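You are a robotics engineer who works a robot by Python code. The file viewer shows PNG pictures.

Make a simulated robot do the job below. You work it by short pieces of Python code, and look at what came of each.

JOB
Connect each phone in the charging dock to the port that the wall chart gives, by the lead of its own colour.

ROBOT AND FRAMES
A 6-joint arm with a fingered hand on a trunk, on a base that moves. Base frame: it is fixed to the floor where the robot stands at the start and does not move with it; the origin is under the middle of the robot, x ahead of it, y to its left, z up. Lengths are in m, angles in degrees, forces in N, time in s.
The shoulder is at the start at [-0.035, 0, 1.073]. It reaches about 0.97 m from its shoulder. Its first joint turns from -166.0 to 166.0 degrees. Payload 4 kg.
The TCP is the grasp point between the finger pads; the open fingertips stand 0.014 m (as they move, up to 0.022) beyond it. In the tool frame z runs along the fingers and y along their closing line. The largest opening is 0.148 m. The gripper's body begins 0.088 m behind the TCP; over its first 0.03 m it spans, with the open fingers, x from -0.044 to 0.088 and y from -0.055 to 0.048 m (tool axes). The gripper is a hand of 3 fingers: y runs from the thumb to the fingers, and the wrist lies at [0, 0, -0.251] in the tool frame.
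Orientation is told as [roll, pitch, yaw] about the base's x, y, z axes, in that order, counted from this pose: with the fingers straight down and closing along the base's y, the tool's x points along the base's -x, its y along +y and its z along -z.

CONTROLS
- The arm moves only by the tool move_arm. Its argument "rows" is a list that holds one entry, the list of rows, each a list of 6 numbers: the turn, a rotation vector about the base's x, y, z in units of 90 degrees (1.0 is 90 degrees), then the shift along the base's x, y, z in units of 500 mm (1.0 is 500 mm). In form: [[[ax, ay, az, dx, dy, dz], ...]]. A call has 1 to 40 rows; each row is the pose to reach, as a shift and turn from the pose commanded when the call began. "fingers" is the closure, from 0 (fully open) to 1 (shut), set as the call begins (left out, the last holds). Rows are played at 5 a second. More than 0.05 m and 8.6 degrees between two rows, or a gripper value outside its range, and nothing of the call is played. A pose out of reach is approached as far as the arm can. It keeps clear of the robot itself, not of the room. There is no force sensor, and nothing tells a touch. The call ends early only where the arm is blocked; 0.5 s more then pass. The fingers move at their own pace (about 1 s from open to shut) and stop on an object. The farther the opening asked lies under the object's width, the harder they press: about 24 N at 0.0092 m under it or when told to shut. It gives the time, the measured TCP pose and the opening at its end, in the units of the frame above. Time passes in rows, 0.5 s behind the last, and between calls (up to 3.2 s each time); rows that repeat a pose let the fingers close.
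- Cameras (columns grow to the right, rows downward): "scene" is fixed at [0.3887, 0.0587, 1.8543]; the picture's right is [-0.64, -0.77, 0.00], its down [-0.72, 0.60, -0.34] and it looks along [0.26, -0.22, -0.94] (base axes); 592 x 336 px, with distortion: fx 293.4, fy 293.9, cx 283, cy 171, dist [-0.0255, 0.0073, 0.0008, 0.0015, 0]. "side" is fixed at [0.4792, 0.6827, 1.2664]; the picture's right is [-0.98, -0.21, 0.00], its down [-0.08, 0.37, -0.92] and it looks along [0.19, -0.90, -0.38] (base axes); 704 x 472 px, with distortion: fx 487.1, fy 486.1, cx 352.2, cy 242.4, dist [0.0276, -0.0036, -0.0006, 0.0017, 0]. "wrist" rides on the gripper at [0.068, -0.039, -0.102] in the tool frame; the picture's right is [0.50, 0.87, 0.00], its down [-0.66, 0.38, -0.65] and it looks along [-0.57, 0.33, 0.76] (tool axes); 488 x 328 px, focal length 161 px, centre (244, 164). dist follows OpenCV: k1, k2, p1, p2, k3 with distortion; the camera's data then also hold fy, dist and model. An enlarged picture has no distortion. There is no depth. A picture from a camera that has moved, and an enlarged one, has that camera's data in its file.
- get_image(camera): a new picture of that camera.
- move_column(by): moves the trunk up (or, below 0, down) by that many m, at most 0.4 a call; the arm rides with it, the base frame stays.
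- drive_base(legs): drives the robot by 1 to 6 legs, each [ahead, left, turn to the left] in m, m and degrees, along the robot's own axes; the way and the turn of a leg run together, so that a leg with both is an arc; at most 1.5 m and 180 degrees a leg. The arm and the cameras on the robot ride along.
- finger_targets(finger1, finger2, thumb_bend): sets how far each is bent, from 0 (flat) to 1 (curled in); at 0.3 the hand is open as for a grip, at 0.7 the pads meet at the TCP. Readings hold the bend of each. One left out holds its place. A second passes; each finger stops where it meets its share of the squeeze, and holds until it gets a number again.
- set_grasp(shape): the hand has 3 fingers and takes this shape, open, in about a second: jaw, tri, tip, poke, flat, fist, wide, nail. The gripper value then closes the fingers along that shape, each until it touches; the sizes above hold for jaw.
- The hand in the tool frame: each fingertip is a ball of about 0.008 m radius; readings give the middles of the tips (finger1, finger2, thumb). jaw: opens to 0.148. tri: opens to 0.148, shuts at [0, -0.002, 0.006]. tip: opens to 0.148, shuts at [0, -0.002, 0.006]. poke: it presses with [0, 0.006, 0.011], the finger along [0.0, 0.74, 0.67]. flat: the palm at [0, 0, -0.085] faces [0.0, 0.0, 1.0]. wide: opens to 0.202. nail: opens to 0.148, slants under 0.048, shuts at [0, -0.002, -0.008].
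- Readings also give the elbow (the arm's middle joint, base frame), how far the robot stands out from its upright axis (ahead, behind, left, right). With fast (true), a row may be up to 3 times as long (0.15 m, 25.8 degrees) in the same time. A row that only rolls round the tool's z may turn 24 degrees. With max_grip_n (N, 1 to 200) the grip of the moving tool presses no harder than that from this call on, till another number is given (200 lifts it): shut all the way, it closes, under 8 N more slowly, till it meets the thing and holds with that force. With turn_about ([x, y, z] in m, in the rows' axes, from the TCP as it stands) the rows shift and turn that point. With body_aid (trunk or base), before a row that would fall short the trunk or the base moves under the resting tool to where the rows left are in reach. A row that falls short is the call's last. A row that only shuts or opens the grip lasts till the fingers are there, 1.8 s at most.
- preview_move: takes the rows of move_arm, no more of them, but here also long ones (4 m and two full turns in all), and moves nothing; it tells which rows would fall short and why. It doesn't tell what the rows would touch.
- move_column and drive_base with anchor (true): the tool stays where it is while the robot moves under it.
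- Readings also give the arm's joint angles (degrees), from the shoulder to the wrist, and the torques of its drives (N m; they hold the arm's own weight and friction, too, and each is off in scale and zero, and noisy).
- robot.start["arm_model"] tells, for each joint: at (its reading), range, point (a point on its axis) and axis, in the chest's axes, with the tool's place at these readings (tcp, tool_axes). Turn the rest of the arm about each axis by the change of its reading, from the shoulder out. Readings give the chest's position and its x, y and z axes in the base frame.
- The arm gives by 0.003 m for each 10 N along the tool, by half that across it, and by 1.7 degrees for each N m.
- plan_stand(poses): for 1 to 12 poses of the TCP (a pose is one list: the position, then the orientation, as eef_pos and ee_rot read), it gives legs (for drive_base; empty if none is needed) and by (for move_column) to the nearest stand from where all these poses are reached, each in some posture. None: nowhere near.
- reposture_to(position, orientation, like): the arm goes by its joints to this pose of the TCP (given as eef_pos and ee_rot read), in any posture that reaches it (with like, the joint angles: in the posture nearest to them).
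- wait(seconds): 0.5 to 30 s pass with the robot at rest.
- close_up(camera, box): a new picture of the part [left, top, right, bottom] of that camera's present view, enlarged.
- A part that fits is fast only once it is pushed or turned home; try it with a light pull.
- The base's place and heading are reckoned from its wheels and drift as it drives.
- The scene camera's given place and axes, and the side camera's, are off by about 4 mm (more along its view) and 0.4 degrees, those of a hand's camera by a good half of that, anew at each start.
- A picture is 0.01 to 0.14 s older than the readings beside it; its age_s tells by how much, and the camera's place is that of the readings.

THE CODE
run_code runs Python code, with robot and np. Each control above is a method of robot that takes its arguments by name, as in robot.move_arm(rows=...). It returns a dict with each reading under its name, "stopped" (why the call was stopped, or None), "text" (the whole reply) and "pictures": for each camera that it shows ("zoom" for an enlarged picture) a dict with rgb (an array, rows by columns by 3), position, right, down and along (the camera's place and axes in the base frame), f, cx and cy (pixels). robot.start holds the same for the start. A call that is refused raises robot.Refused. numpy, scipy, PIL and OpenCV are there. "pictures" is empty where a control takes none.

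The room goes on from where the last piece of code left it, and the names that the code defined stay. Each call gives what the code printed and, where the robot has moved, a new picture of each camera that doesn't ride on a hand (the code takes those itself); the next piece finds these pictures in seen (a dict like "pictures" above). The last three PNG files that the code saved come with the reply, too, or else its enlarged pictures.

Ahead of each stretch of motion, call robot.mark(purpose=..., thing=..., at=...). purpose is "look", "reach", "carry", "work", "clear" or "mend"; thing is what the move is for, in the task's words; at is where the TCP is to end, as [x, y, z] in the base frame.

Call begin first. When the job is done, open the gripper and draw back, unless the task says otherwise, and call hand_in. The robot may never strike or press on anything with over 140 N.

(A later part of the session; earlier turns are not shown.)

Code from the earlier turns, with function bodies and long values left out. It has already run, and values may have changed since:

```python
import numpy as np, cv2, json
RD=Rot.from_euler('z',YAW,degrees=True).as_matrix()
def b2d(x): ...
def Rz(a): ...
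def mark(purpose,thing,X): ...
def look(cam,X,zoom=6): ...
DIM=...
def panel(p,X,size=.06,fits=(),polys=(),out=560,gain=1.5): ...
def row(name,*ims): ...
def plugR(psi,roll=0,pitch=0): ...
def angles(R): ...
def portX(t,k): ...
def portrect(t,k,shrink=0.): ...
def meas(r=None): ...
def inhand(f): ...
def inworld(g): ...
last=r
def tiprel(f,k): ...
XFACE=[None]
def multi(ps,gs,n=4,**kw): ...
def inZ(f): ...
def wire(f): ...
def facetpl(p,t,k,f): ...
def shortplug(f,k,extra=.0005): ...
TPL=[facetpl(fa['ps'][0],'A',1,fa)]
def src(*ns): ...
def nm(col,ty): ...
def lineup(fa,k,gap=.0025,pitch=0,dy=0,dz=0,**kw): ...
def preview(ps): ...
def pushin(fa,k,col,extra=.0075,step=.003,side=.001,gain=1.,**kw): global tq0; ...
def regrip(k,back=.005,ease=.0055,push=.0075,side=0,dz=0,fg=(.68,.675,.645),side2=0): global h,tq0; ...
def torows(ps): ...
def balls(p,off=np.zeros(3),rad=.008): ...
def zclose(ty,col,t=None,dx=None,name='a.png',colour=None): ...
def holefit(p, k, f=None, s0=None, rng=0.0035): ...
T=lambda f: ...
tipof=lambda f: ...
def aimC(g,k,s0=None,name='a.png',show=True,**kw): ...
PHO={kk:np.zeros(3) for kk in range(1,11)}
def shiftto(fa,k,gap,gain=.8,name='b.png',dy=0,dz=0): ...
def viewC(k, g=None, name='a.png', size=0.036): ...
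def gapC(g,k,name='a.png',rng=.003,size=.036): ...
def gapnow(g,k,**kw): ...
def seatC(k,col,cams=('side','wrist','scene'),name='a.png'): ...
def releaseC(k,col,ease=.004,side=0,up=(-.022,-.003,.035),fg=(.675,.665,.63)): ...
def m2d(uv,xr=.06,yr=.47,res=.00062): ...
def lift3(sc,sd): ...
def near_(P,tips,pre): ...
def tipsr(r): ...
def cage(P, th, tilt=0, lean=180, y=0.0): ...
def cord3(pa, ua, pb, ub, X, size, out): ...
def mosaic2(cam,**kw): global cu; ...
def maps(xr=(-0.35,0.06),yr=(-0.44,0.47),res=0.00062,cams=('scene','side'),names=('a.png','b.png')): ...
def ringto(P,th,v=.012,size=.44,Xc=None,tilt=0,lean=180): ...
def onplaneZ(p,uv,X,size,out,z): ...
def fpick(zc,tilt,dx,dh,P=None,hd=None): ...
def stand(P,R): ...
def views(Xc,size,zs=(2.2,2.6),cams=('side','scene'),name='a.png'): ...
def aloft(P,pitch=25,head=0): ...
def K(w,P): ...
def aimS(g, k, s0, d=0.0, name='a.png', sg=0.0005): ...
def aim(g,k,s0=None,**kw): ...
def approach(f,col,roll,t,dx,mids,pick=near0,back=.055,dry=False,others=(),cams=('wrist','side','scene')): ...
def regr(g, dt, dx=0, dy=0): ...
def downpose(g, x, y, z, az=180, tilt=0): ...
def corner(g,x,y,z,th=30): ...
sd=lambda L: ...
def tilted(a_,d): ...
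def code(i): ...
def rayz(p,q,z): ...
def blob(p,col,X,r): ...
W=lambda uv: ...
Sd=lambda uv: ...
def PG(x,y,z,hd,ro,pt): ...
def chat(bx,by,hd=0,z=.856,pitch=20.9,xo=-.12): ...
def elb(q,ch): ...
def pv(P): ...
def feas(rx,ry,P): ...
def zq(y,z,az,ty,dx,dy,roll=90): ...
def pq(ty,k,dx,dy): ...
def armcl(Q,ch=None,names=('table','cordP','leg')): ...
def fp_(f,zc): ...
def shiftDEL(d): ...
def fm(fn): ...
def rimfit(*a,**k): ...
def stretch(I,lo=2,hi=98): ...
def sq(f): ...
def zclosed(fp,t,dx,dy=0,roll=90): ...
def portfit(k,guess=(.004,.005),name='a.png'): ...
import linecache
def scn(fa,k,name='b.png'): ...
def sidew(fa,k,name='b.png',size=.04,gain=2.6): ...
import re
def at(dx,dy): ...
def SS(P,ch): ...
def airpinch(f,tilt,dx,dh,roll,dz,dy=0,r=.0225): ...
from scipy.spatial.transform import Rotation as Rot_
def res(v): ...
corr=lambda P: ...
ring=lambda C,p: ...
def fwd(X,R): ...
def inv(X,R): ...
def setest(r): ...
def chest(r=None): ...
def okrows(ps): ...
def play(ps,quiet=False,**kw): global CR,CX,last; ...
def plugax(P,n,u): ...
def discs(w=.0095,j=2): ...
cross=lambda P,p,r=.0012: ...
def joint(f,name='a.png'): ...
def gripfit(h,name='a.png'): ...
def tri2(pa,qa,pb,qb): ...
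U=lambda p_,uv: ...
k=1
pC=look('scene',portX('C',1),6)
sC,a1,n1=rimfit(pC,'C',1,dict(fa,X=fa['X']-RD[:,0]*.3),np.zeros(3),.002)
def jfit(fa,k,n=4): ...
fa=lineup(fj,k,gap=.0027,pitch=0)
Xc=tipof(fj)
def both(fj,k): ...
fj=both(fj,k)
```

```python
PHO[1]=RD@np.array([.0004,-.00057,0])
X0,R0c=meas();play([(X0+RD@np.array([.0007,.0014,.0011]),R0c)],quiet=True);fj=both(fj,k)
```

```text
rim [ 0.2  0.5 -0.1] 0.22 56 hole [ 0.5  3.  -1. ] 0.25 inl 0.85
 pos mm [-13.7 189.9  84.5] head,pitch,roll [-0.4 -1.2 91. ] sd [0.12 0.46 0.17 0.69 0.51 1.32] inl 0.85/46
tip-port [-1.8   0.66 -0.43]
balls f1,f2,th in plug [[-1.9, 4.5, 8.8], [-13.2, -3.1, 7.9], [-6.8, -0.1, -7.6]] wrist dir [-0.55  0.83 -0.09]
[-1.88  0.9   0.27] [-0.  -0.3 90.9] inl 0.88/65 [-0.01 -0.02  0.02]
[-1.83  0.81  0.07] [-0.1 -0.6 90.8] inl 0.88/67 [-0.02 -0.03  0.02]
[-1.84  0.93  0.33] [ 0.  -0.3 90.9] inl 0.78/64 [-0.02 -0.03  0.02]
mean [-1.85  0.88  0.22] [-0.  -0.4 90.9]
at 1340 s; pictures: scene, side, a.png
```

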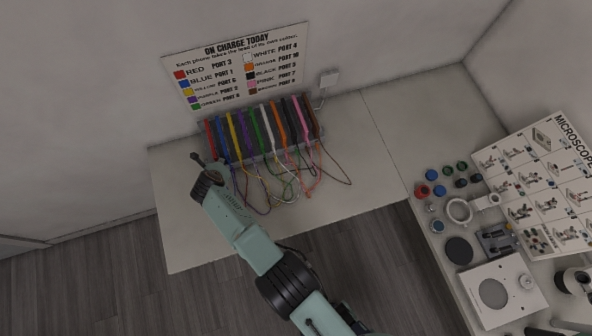

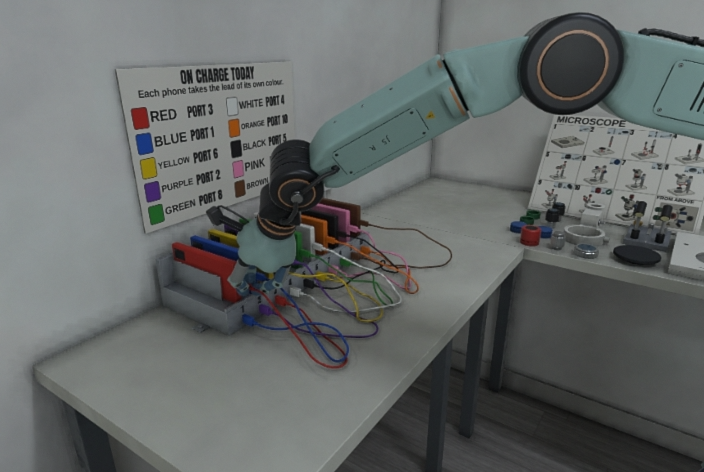

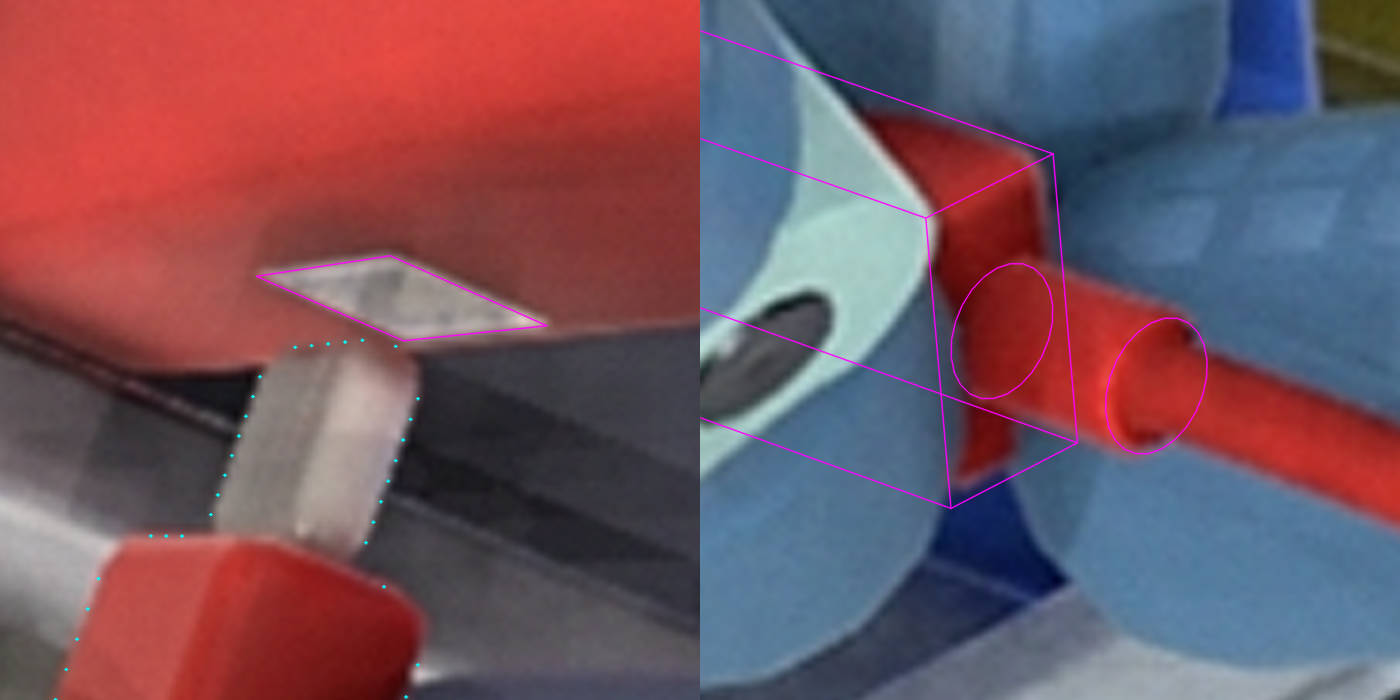

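```python
X0,R0c=meas();play([(X0+RD@np.array([.0009,-.00055,-.00025]),R0c)],quiet=True);fj=both(fj,k)
```

```text
rim [ 0.3 -0.1  0.1] 0.19 43 hole None 0 inl 0.90
 pos mm [-12.8 188.8  84.9] head,pitch,roll [-0.2 -0.3 90.6] sd [0.1  0.45 0.16 0.68 0.51 1.37] inl 0.90/48
tip-port [-0.92 -0.38  0.21]
balls f1,f2,th in plug [[-1.8, 4.1, 8.9], [-13.3, -3.3, 8.0], [-6.7, -0.4, -7.6]] wrist dir [-0.53  0.84 -0.08]
[-0.76 -0.55 -0.3 ] [ 0.1  0.5 90.8] inl 0.84/58 [-0.   -0.01  0.01]
[-0.79 -0.62 -0.48] [-0.   0.1 90.9] inl 0.82/60 [ 0.    0.   -0.01]
[-0.77 -0.56 -0.39] [-0.   0.2 91.1] inl 0.79/57 [-0. -0.  0.]
mean [-0.77 -0.58 -0.39] [ 0.   0.3 90.9]
at 1340 s; pictures: scene, side, a.png
```

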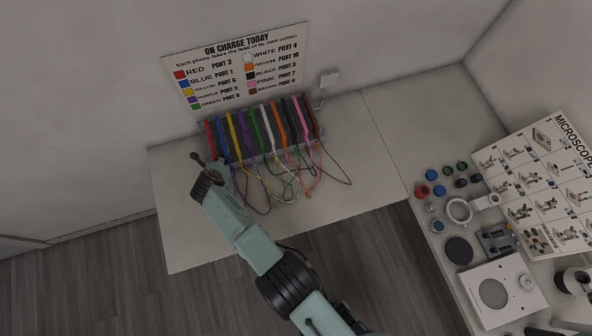

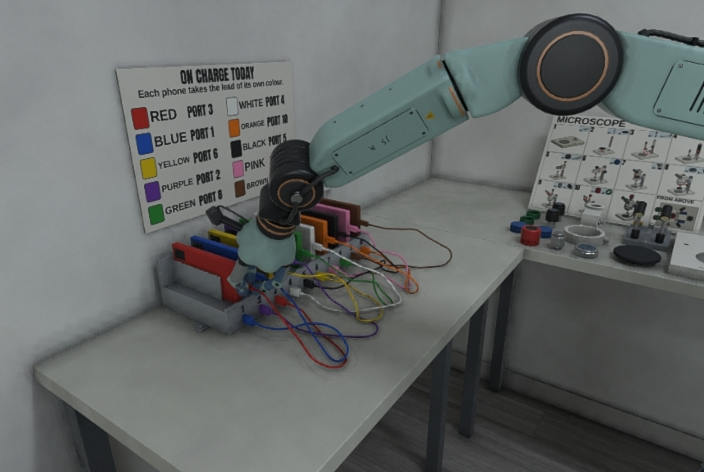

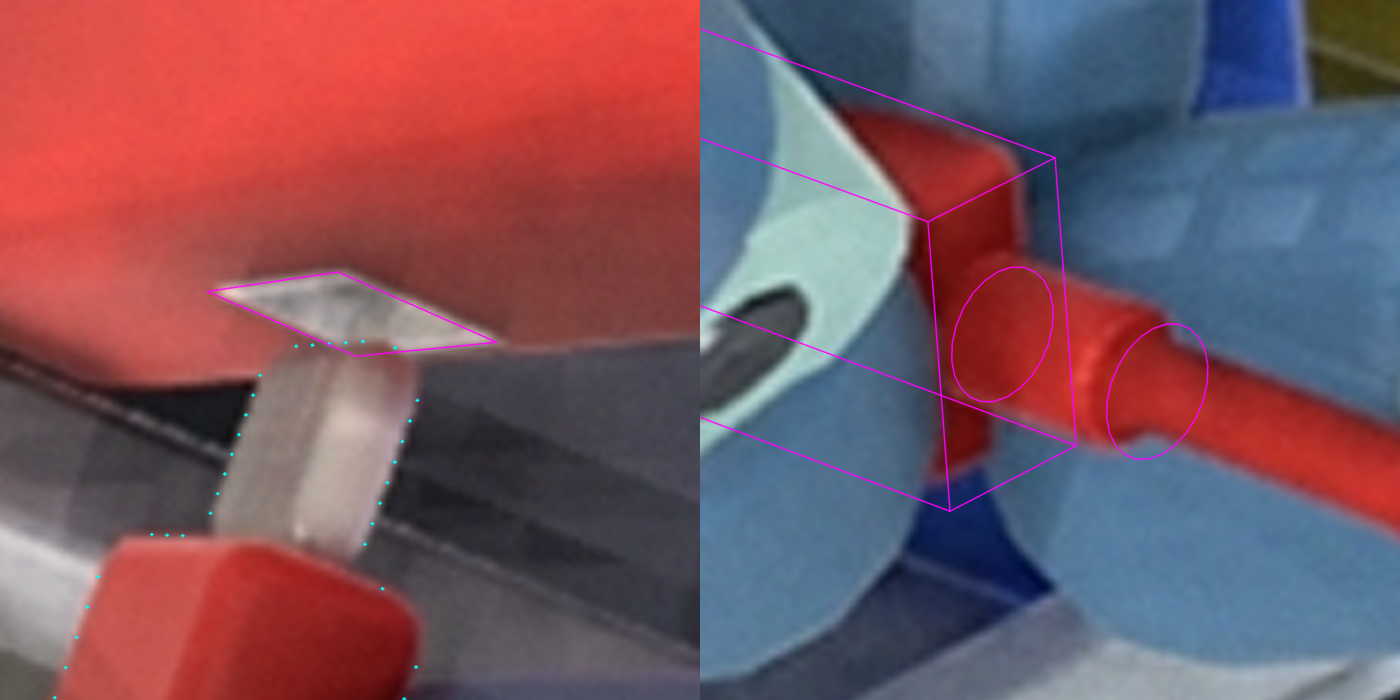

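```python
TPL[0]=facetpl(fj['ps'][0],'C',k,fj);X0,R0c=meas();tq0=last['joint torques'];mark('work',nm('red','C'),X0+RD[:,0]*.0075)
play([(X0+RD@np.array([x,.0001,0]),R0c) for x in (.0008,.0018,.0028)])
Xt=tipof(fj)+RD[:,0]*.001;pw=look('wrist',Xt,4.6);Xc=fj['X']-RD[:,0]*.012;pS=look('side',Xc,6)
row('a.png',panel(pw,Xt-RD[:,0]*.003,.026,out=700,gain=1.8),panel(pS,Xc,.026,out=700,gain=2.2))
```

```text
t 1341.1  D [-20.8 188.4  90.4] read-cmd [-0.6 -1.7 -0.3] bend [0.69, 0.68, 0.7] tips [[7.0, 7.4, 6.7], [-7.7, 6.5, 7.0], [-0.3, -8.8, 6.4]] F [-2.7  0.7  0.4]
at 1341 s; pictures: scene, side, a.png
```

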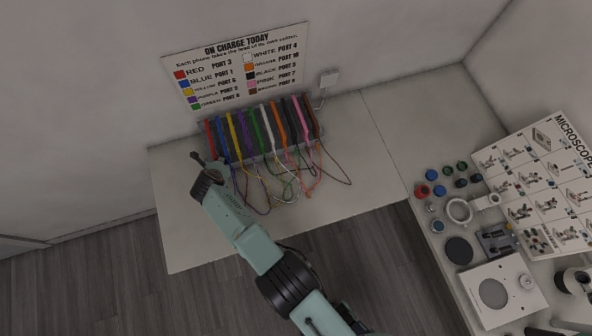

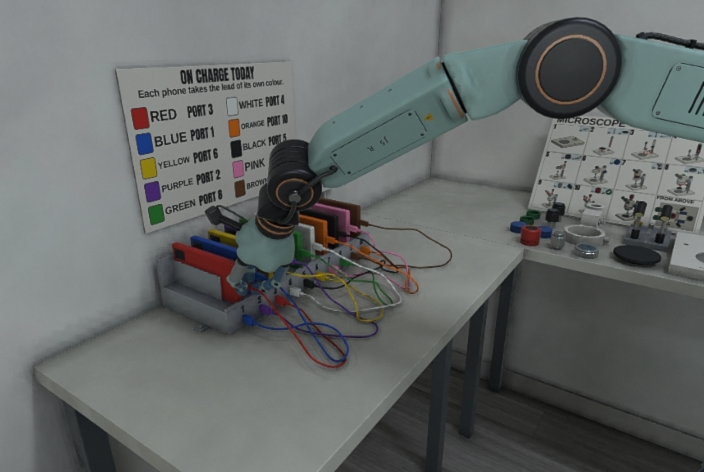

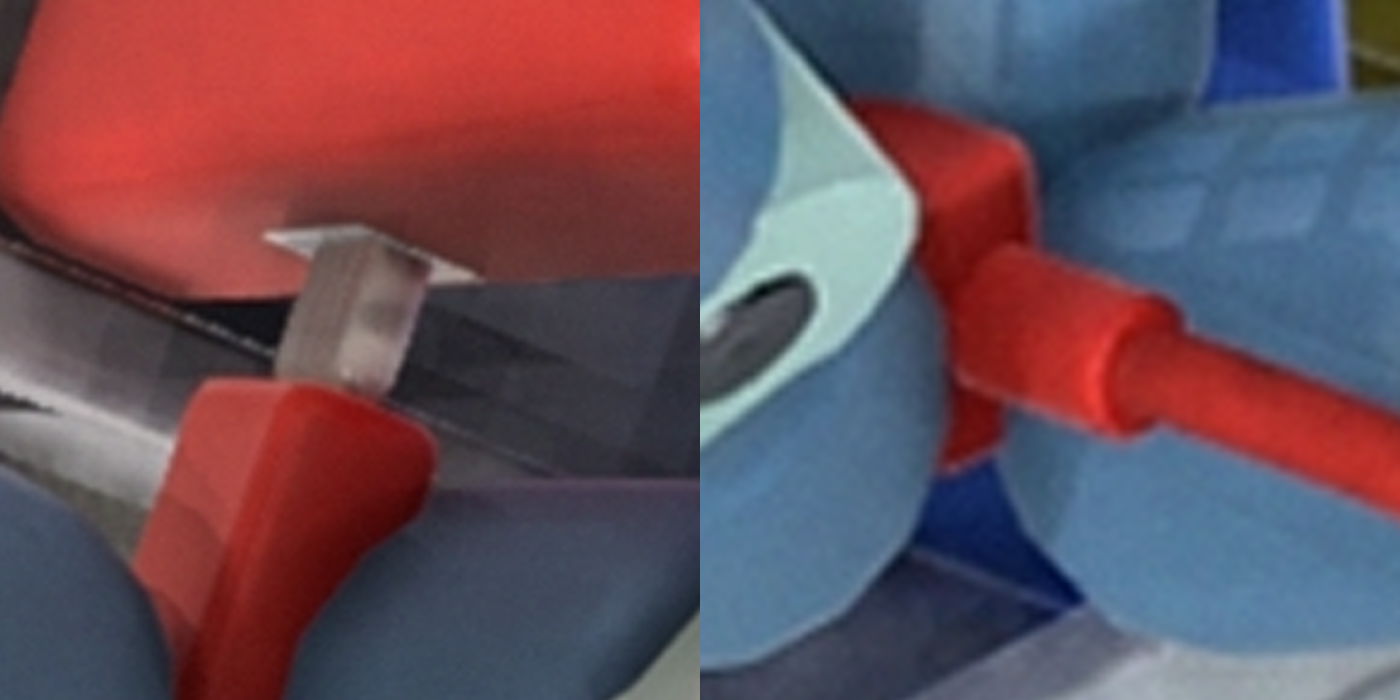

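```python
X1,_=meas();play([(X1+RD@np.array([x,y,0]),R0c) for x,y in ((.001,-.0001),(.002,-.0004),(.003,-.0007))])
pw=look('wrist',Xt,4.6);Xc=fj['X']-RD[:,0]*.010;pS=look('side',Xc,6)
row('a.png',panel(pw,Xt-RD[:,0]*.001,.026,out=700,gain=1.8),panel(pS,Xc,.026,out=700,gain=2.2))
```

```text
t 1342.2  D [-17.8 187.7  90.4] read-cmd [-2.8  0.6 -1.1] bend [0.69, 0.68, 0.7] tips [[7.0, 7.4, 6.7], [-7.7, 6.5, 7.0], [-0.4, -11.1, 7.0]] F [-6.1  1.4  0.1]
at 1342 s; pictures: scene, side, a.png
```

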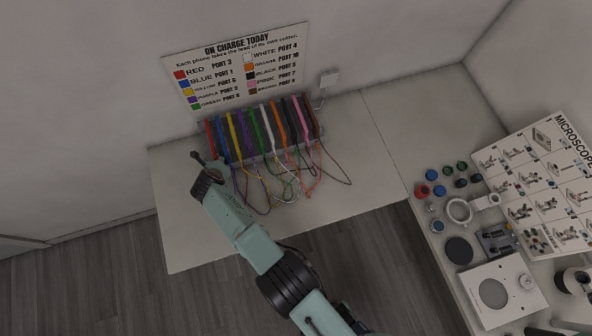

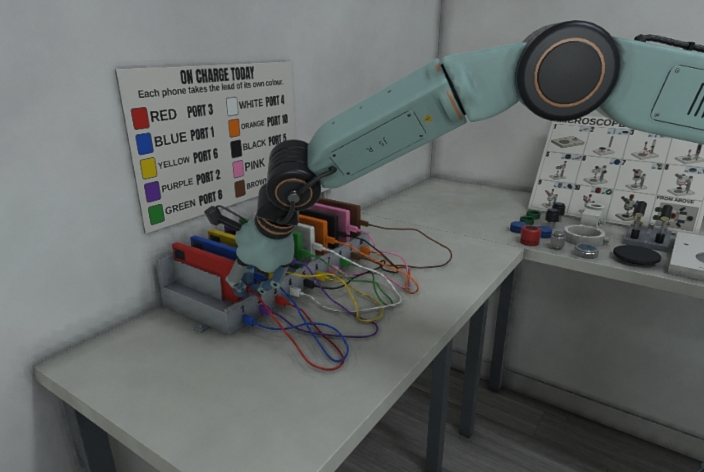

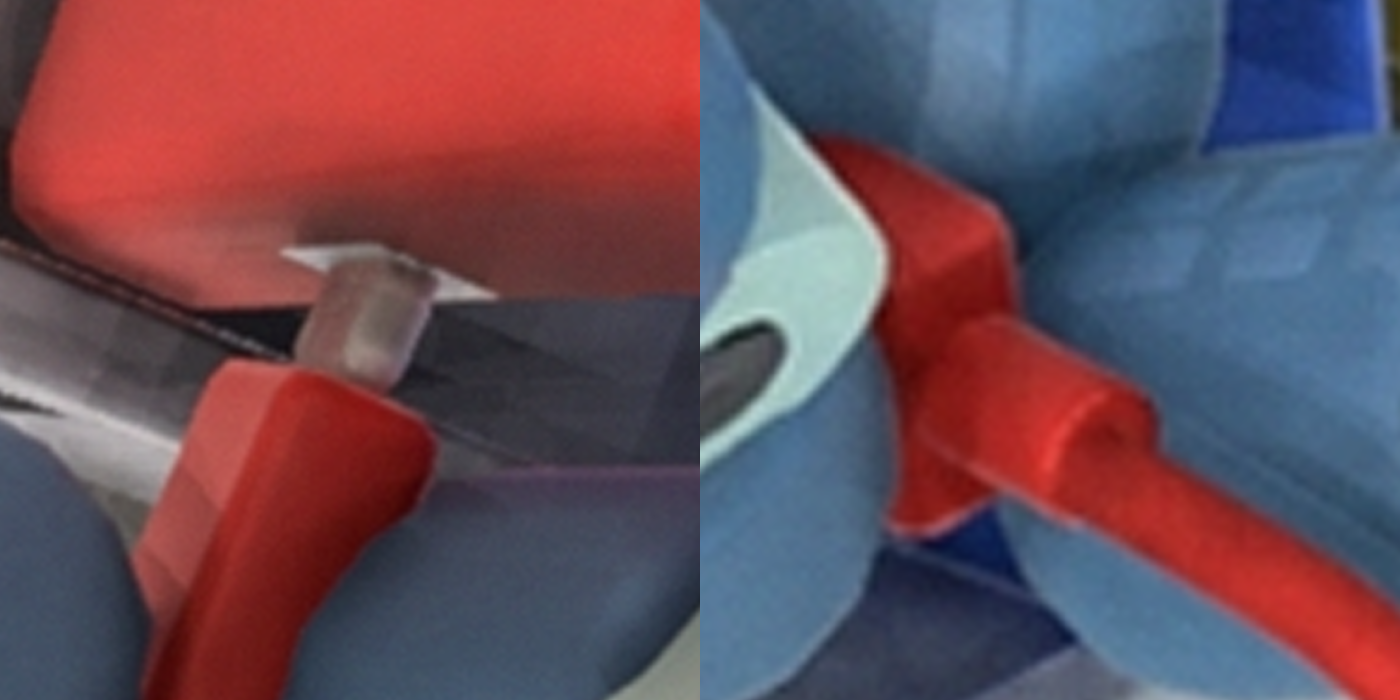

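```python
def loadfit(g0,k,s0,name='a.png',guesses=((0,0),(-4,6),(-6,9),(-3,10)),dep=.001):
    Xv=portX('C',k)-RD[:,0]*.008;p=look('wrist',Xv,4.6)
    R_=plugR(0,90);s,a1,n1=rimfit(p,'C',k,shortplug(dict(X=portX('C',k)+R_[:,0]*(dep-.0179),R=R_,ty='C',d=DIM['C']),k),s0,.003);print('rim',None if s is None else (s@RD*1e3).round(1),a1,n1)
    if s is None or a1<.08: s=s0
    pw=look('wrist',Xv-RD[:,0]*.006,4.6);pw=dict(pw,position=pw['position']+s);pS=look('side',Xv,6);pS=dict(pS,position=pS['position']-PHO[k])
    gs=[dict(X=portX('C',k)+R_[:,0]*(dep-.0179),R=R_,ty='C',d=DIM['C']) for R_ in [plugR(a,90,b) for a,b in guesses]]
    XFACE[0]=b2d(portX('C',k))[0]+.0003
    try: h=multi([pw,pS],gs,n=3,spread=(.0004,2),off=.0004,sig=(.001,.001,.001,.1,.1,.1))
    finally: XFACE[0]=None
    print((tiprel(h,k)*1e3).round(2),angles(h['R']).round(1),'inl %.2f/%d'%(h['inl'],h['n']));h['sh']={'wrist':s};h['g']=inhand(dict(h,X=h['X']-s));inZ(inworld(h['g']))
    ringw=lambda x,r:np.array([h['X']+h['R']@np.array([x,r*np.cos(a),r*np.sin(a)]) for a in np.linspace(0,2*np.pi,25)])
    row(name,panel(pw,h['X']+RD[:,0]*.003,.044,[h],[portrect('C',k)]+wire(h)[:6],out=700,gain=1.7),panel(pS,h['X']-RD[:,0]*.012,.03,[],[ringw(-.0115,.0026),ringw(-.0195,.0026)]+wire(h)[:6],out=700,gain=2.2));return h
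hl=loadfit(None,k,RD@np.array([-.002,.001,-.0005]))
```

```text
rim None 0 17
[1.88 0.02 0.14] [-7.8  3.4 86.5] inl 0.89/45
balls f1,f2,th in plug [[0.6, 3.9, 11.5], [-12.2, -3.5, 11.0], [-6.7, 0.6, -6.7]] wrist dir [-0.48  0.87  0.05]
at 1342 s; pictures: a.png
```

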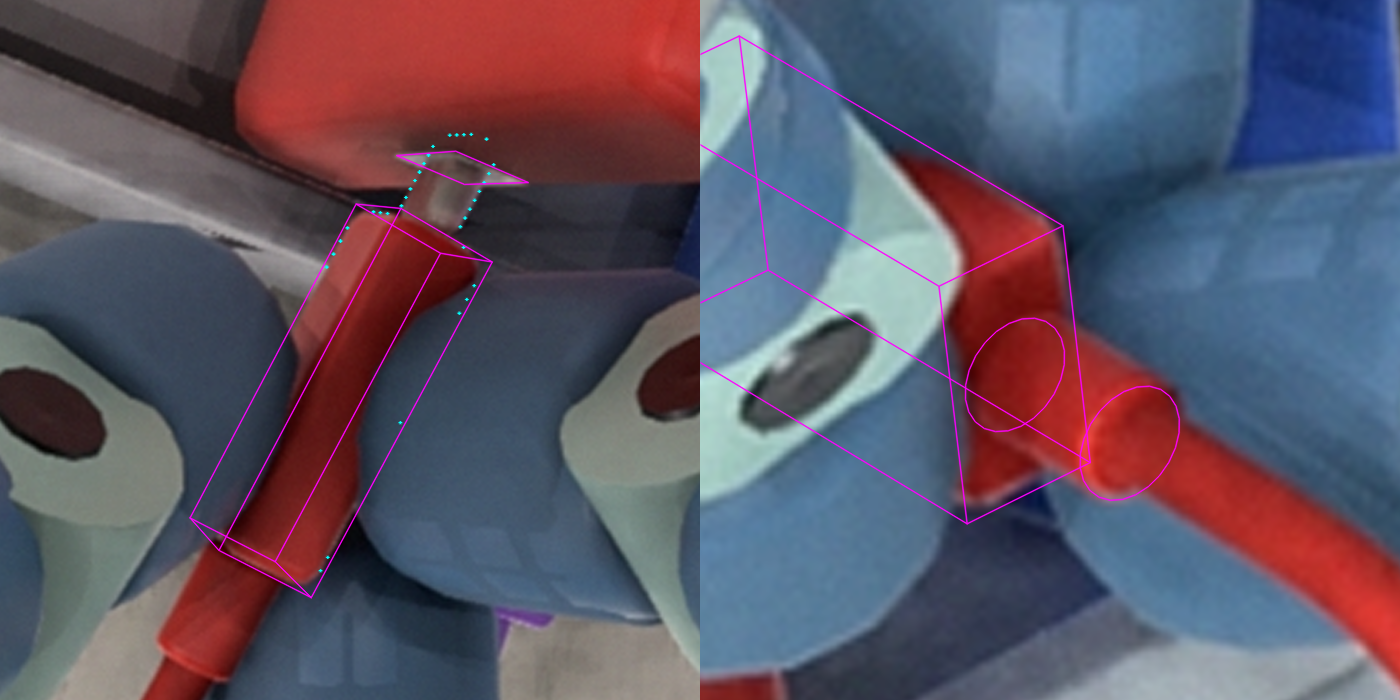

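```python
X1,_=meas();play([(X1+RD@np.array([x,y,z]),R0c) for x,y,z in ((0,-.0015,.0006),(.0002,-.0036,.0013))])
hl=loadfit(None,k,RD@np.array([-.002,.0015,-.0005]),guesses=((0,0),(-4,2),(3,0),(-2,4)),dep=.002)
```

```text
t 1343.4  D [-17.6 184.1  91.7] read-cmd [-2.6  1.8 -2.3] bend [0.69, 0.68, 0.69] tips [[7.3, 4.6, 6.6], [-7.6, 6.1, 6.7], [-0.4, -12.5, 7.4]] F [-5.5  2.3 -1.7]
rim None 0 14
[ 1.49 -1.78  0.99] [-4.4  4.4 89.1] inl 0.34/53
balls f1,f2,th in plug [[1.0, 5.3, 8.8], [-12.2, -1.7, 10.3], [-5.3, 0.7, -8.3]] wrist dir [-0.47  0.88 -0.02]
at 1344 s; pictures: scene, side, a.png
```

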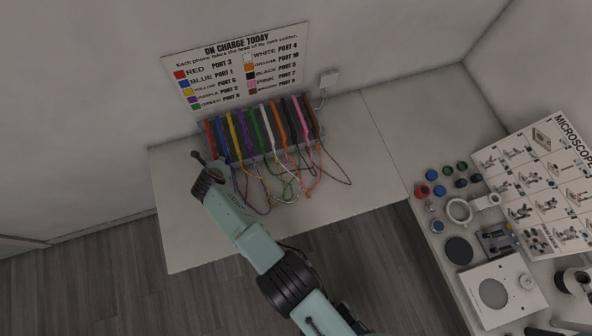

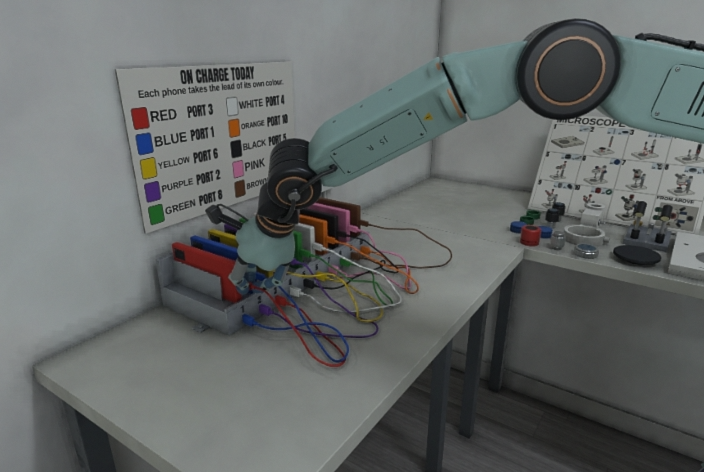

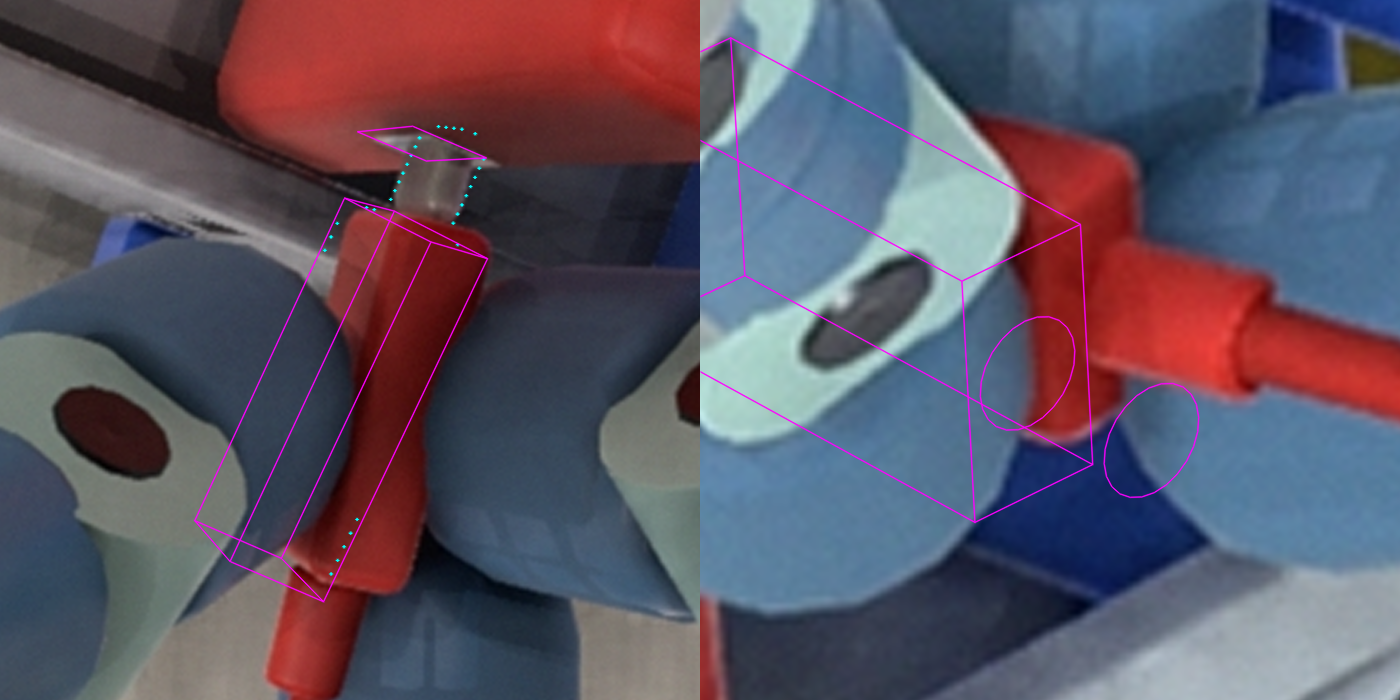

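```python
hl=loadfit(None,k,RD@np.array([-.0024,.0024,-.0008]),guesses=((5,0),(8,0),(7,-3),(10,2)),dep=.002)
```

```text
rim None 0 19
[1.66 0.03 0.47] [ 9.7  1.5 90.4] inl 0.73/49
balls f1,f2,th in plug [[-1.6, 4.9, 4.9], [-14.4, -2.7, 3.5], [-3.3, -0.5, -12.9]] wrist dir [-0.48  0.86 -0.17]
at 1344 s; pictures: a.png
```

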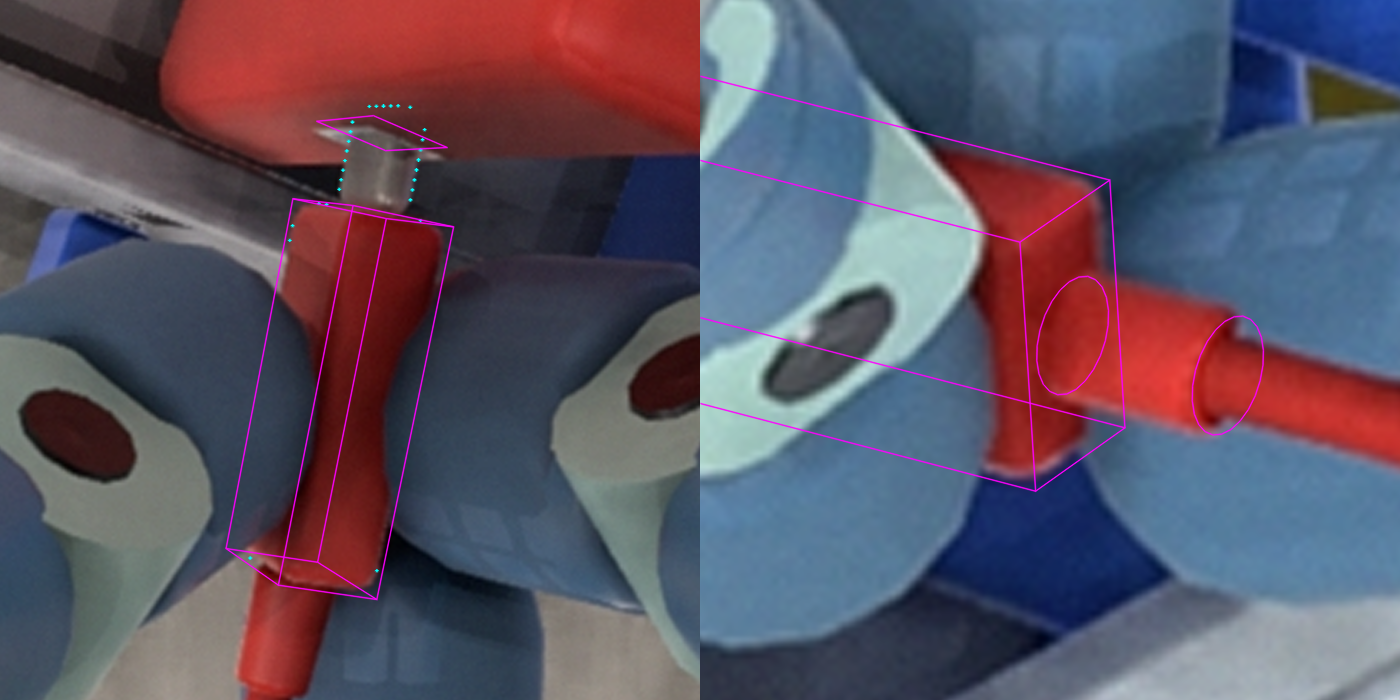

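```python
X1,_=meas();play([(X1+RD@np.array([x,y,z]),R0c) for x,y,z in ((.0013,.0006,0),(.0028,.0016,0))])
Xv=portX('C',k)-RD[:,0]*.012;row('a.png',panel(look('wrist',Xv,4.6),Xv,.044,out=700,gain=1.7),panel(look('side',Xv,6),Xv-RD[:,0]*.008,.04,out=700,gain=2.2))
```

```text
t 1344.6  D [-14.8 185.7  91.7] read-cmd [-2.   1.7 -1.1] bend [0.71, 0.69, 0.69] tips [[5.6, 2.8, 4.9], [-9.6, 1.4, 5.9], [0.6, -15.0, 7.7]] F [-6.3  1.7 -1.2]
at 1345 s; pictures: scene, side, a.png
```

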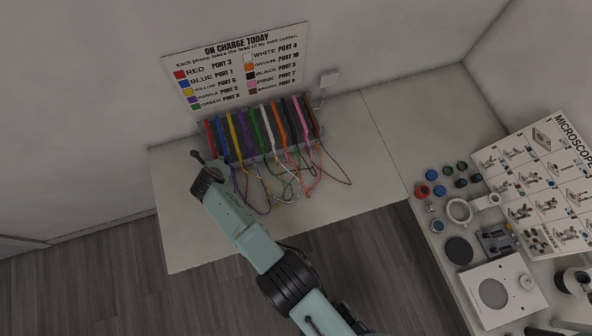

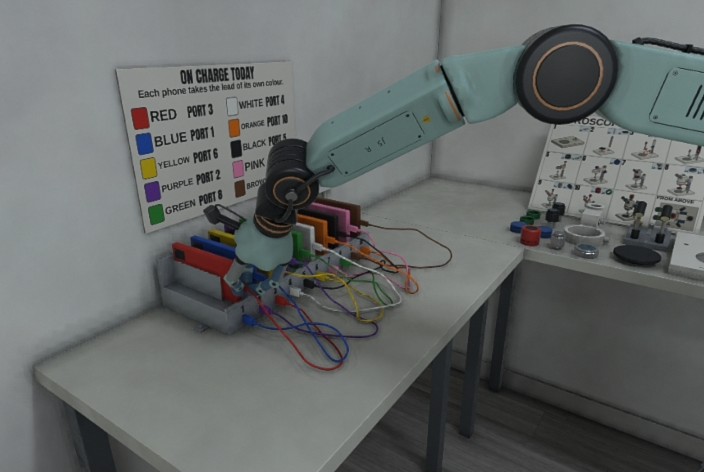

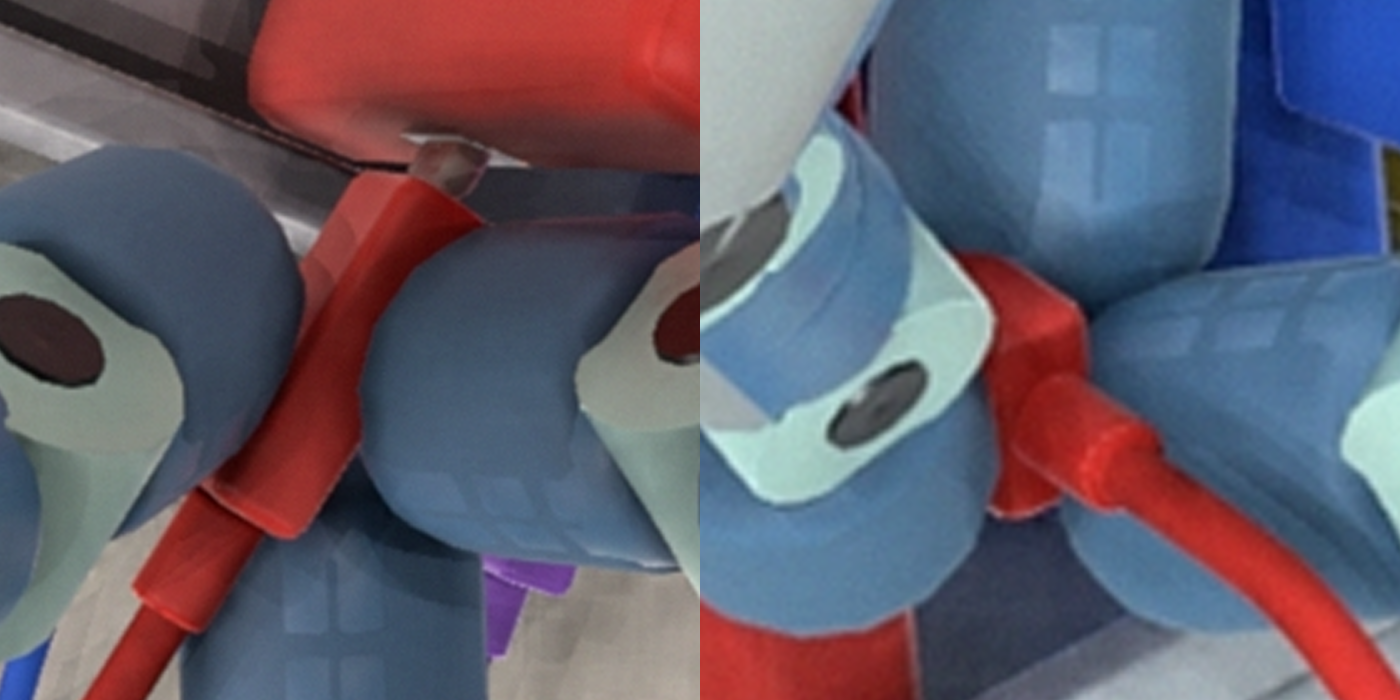

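```python
hl=loadfit(None,k,RD@np.array([-.0018,.0024,-.0005]),guesses=((-10,2),(-13,3),(-16,2),(-13,6)),dep=.003)
```

```text
rim None 0 19
[ 3.2  -0.4  -0.26] [-13.    0.8  91.6] inl 0.89/45
balls f1,f2,th in plug [[0.6, 6.3, 8.1], [-11.9, -2.5, 9.0], [-4.6, 0.3, -8.8]] wrist dir [-0.52  0.85  0.02]
at 1345 s; pictures: a.png
```

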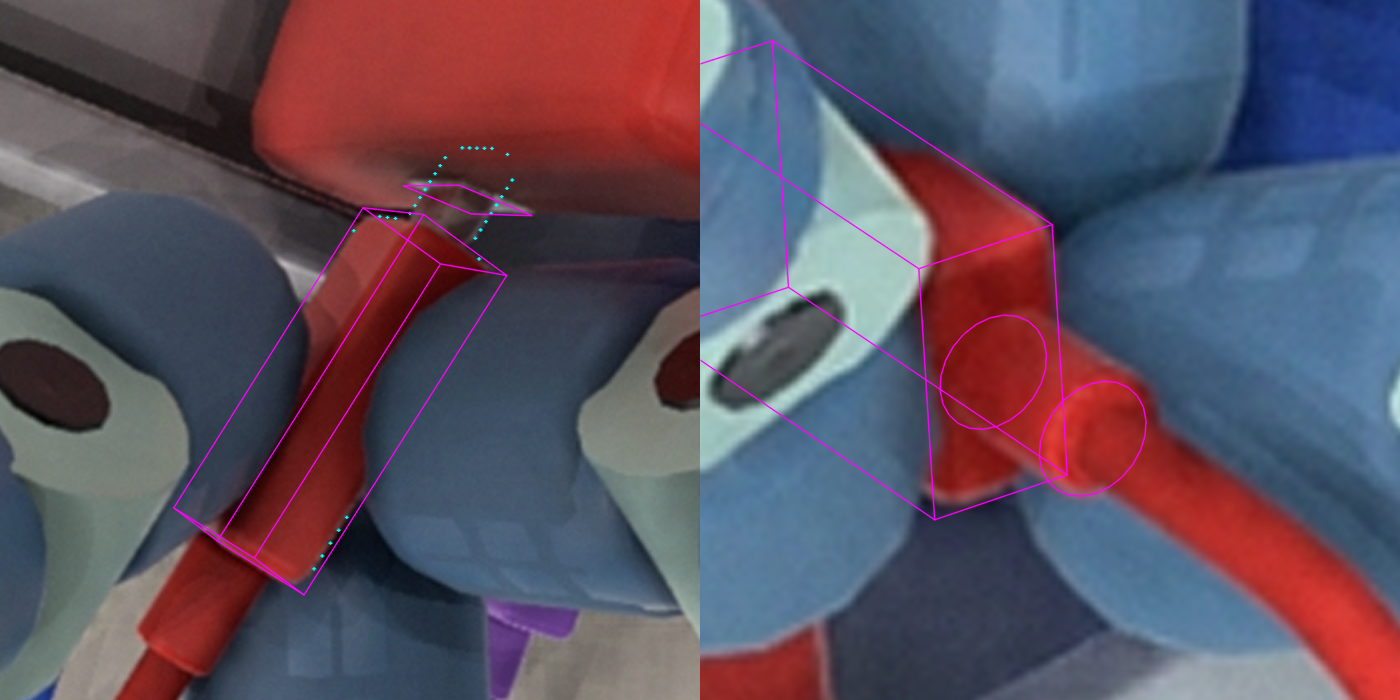

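```python
X1,_=meas();play([(X1+RD@np.array([x,y,z]),R0c) for x,y,z in ((0,-.0016,0),(.0008,-.003,0),(.0022,-.0038,0),(.0036,-.004,0))])
Xv=portX('C',k)-RD[:,0]*.012;row('a.png',panel(look('wrist',Xv,4.6),Xv,.044,out=700,gain=1.7),panel(look('side',Xv,6),Xv-RD[:,0]*.008,.04,out=700,gain=2.2))
```

```text
t 1345.9  D [-11.2 181.7  91.7] read-cmd [-2.4  1.3 -0.5] bend [0.7, 0.68, 0.69] tips [[6.3, 4.2, 4.8], [-7.9, 3.8, 7.3], [0.5, -14.6, 8.5]] F [-5.4  2.5 -1. ]
at 1346 s; pictures: scene, side, a.png
```

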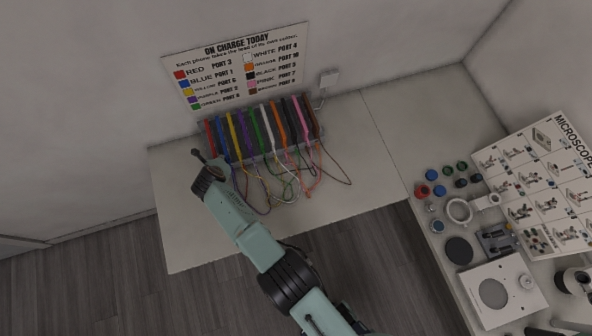

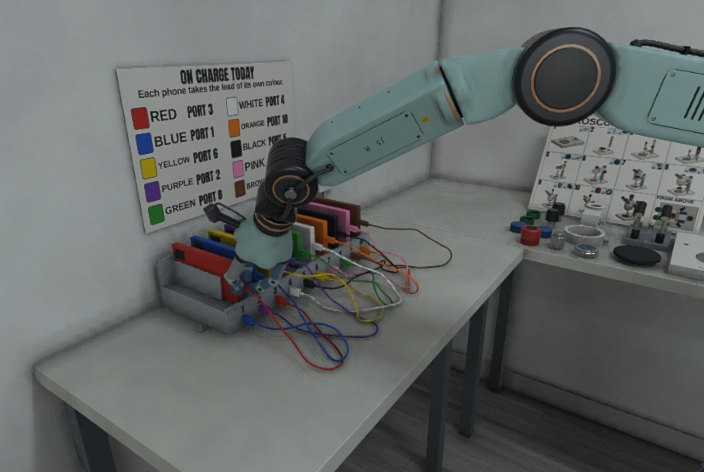

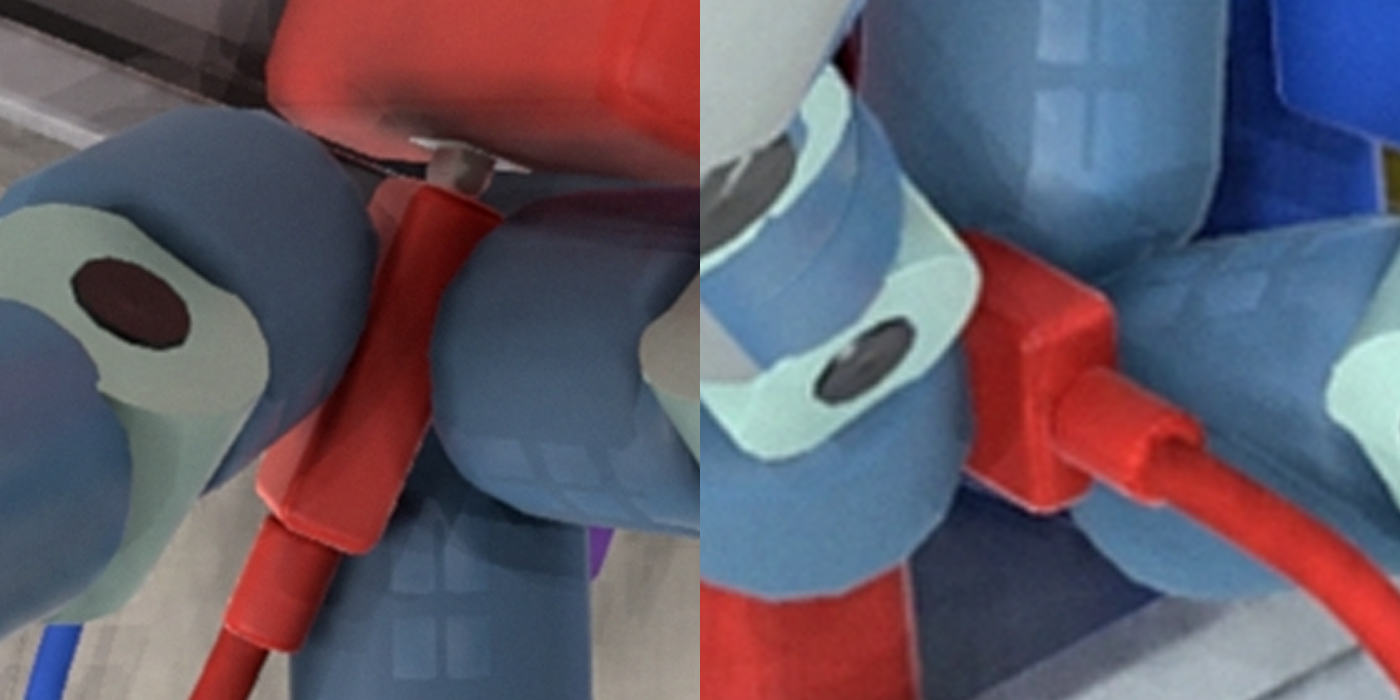

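```python
hl=loadfit(None,k,RD@np.array([-.002,.002,-.0003]),guesses=((-3,2),(-6,3),(-8,0),(-4,5)),dep=.003)
allk=sorted(int(k_[4:]) for k_ in linecache.cache if re.fullmatch(r'code\d+',k_))
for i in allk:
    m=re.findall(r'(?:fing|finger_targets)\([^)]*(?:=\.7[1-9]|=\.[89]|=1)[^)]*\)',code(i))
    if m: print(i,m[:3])
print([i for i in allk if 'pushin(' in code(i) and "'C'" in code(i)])
```

```text
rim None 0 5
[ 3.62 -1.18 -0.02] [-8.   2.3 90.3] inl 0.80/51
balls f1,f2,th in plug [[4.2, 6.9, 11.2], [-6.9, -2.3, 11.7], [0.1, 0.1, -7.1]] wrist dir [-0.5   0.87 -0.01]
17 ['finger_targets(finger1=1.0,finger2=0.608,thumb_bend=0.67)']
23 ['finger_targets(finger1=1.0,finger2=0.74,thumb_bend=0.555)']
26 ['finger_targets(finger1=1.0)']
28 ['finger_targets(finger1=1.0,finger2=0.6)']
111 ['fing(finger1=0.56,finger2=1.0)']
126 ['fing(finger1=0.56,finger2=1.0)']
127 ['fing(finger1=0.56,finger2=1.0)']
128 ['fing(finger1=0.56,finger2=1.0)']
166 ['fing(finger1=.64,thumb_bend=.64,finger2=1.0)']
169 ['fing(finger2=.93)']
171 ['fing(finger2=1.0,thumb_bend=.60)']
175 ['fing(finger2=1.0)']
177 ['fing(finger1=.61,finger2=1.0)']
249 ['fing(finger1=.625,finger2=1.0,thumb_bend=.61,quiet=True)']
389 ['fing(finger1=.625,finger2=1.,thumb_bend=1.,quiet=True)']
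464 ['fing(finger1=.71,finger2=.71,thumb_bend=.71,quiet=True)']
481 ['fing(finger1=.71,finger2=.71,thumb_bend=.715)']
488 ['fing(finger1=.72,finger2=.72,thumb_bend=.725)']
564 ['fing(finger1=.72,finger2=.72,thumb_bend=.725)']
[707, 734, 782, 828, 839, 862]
at 1346 s; pictures: a.png
```

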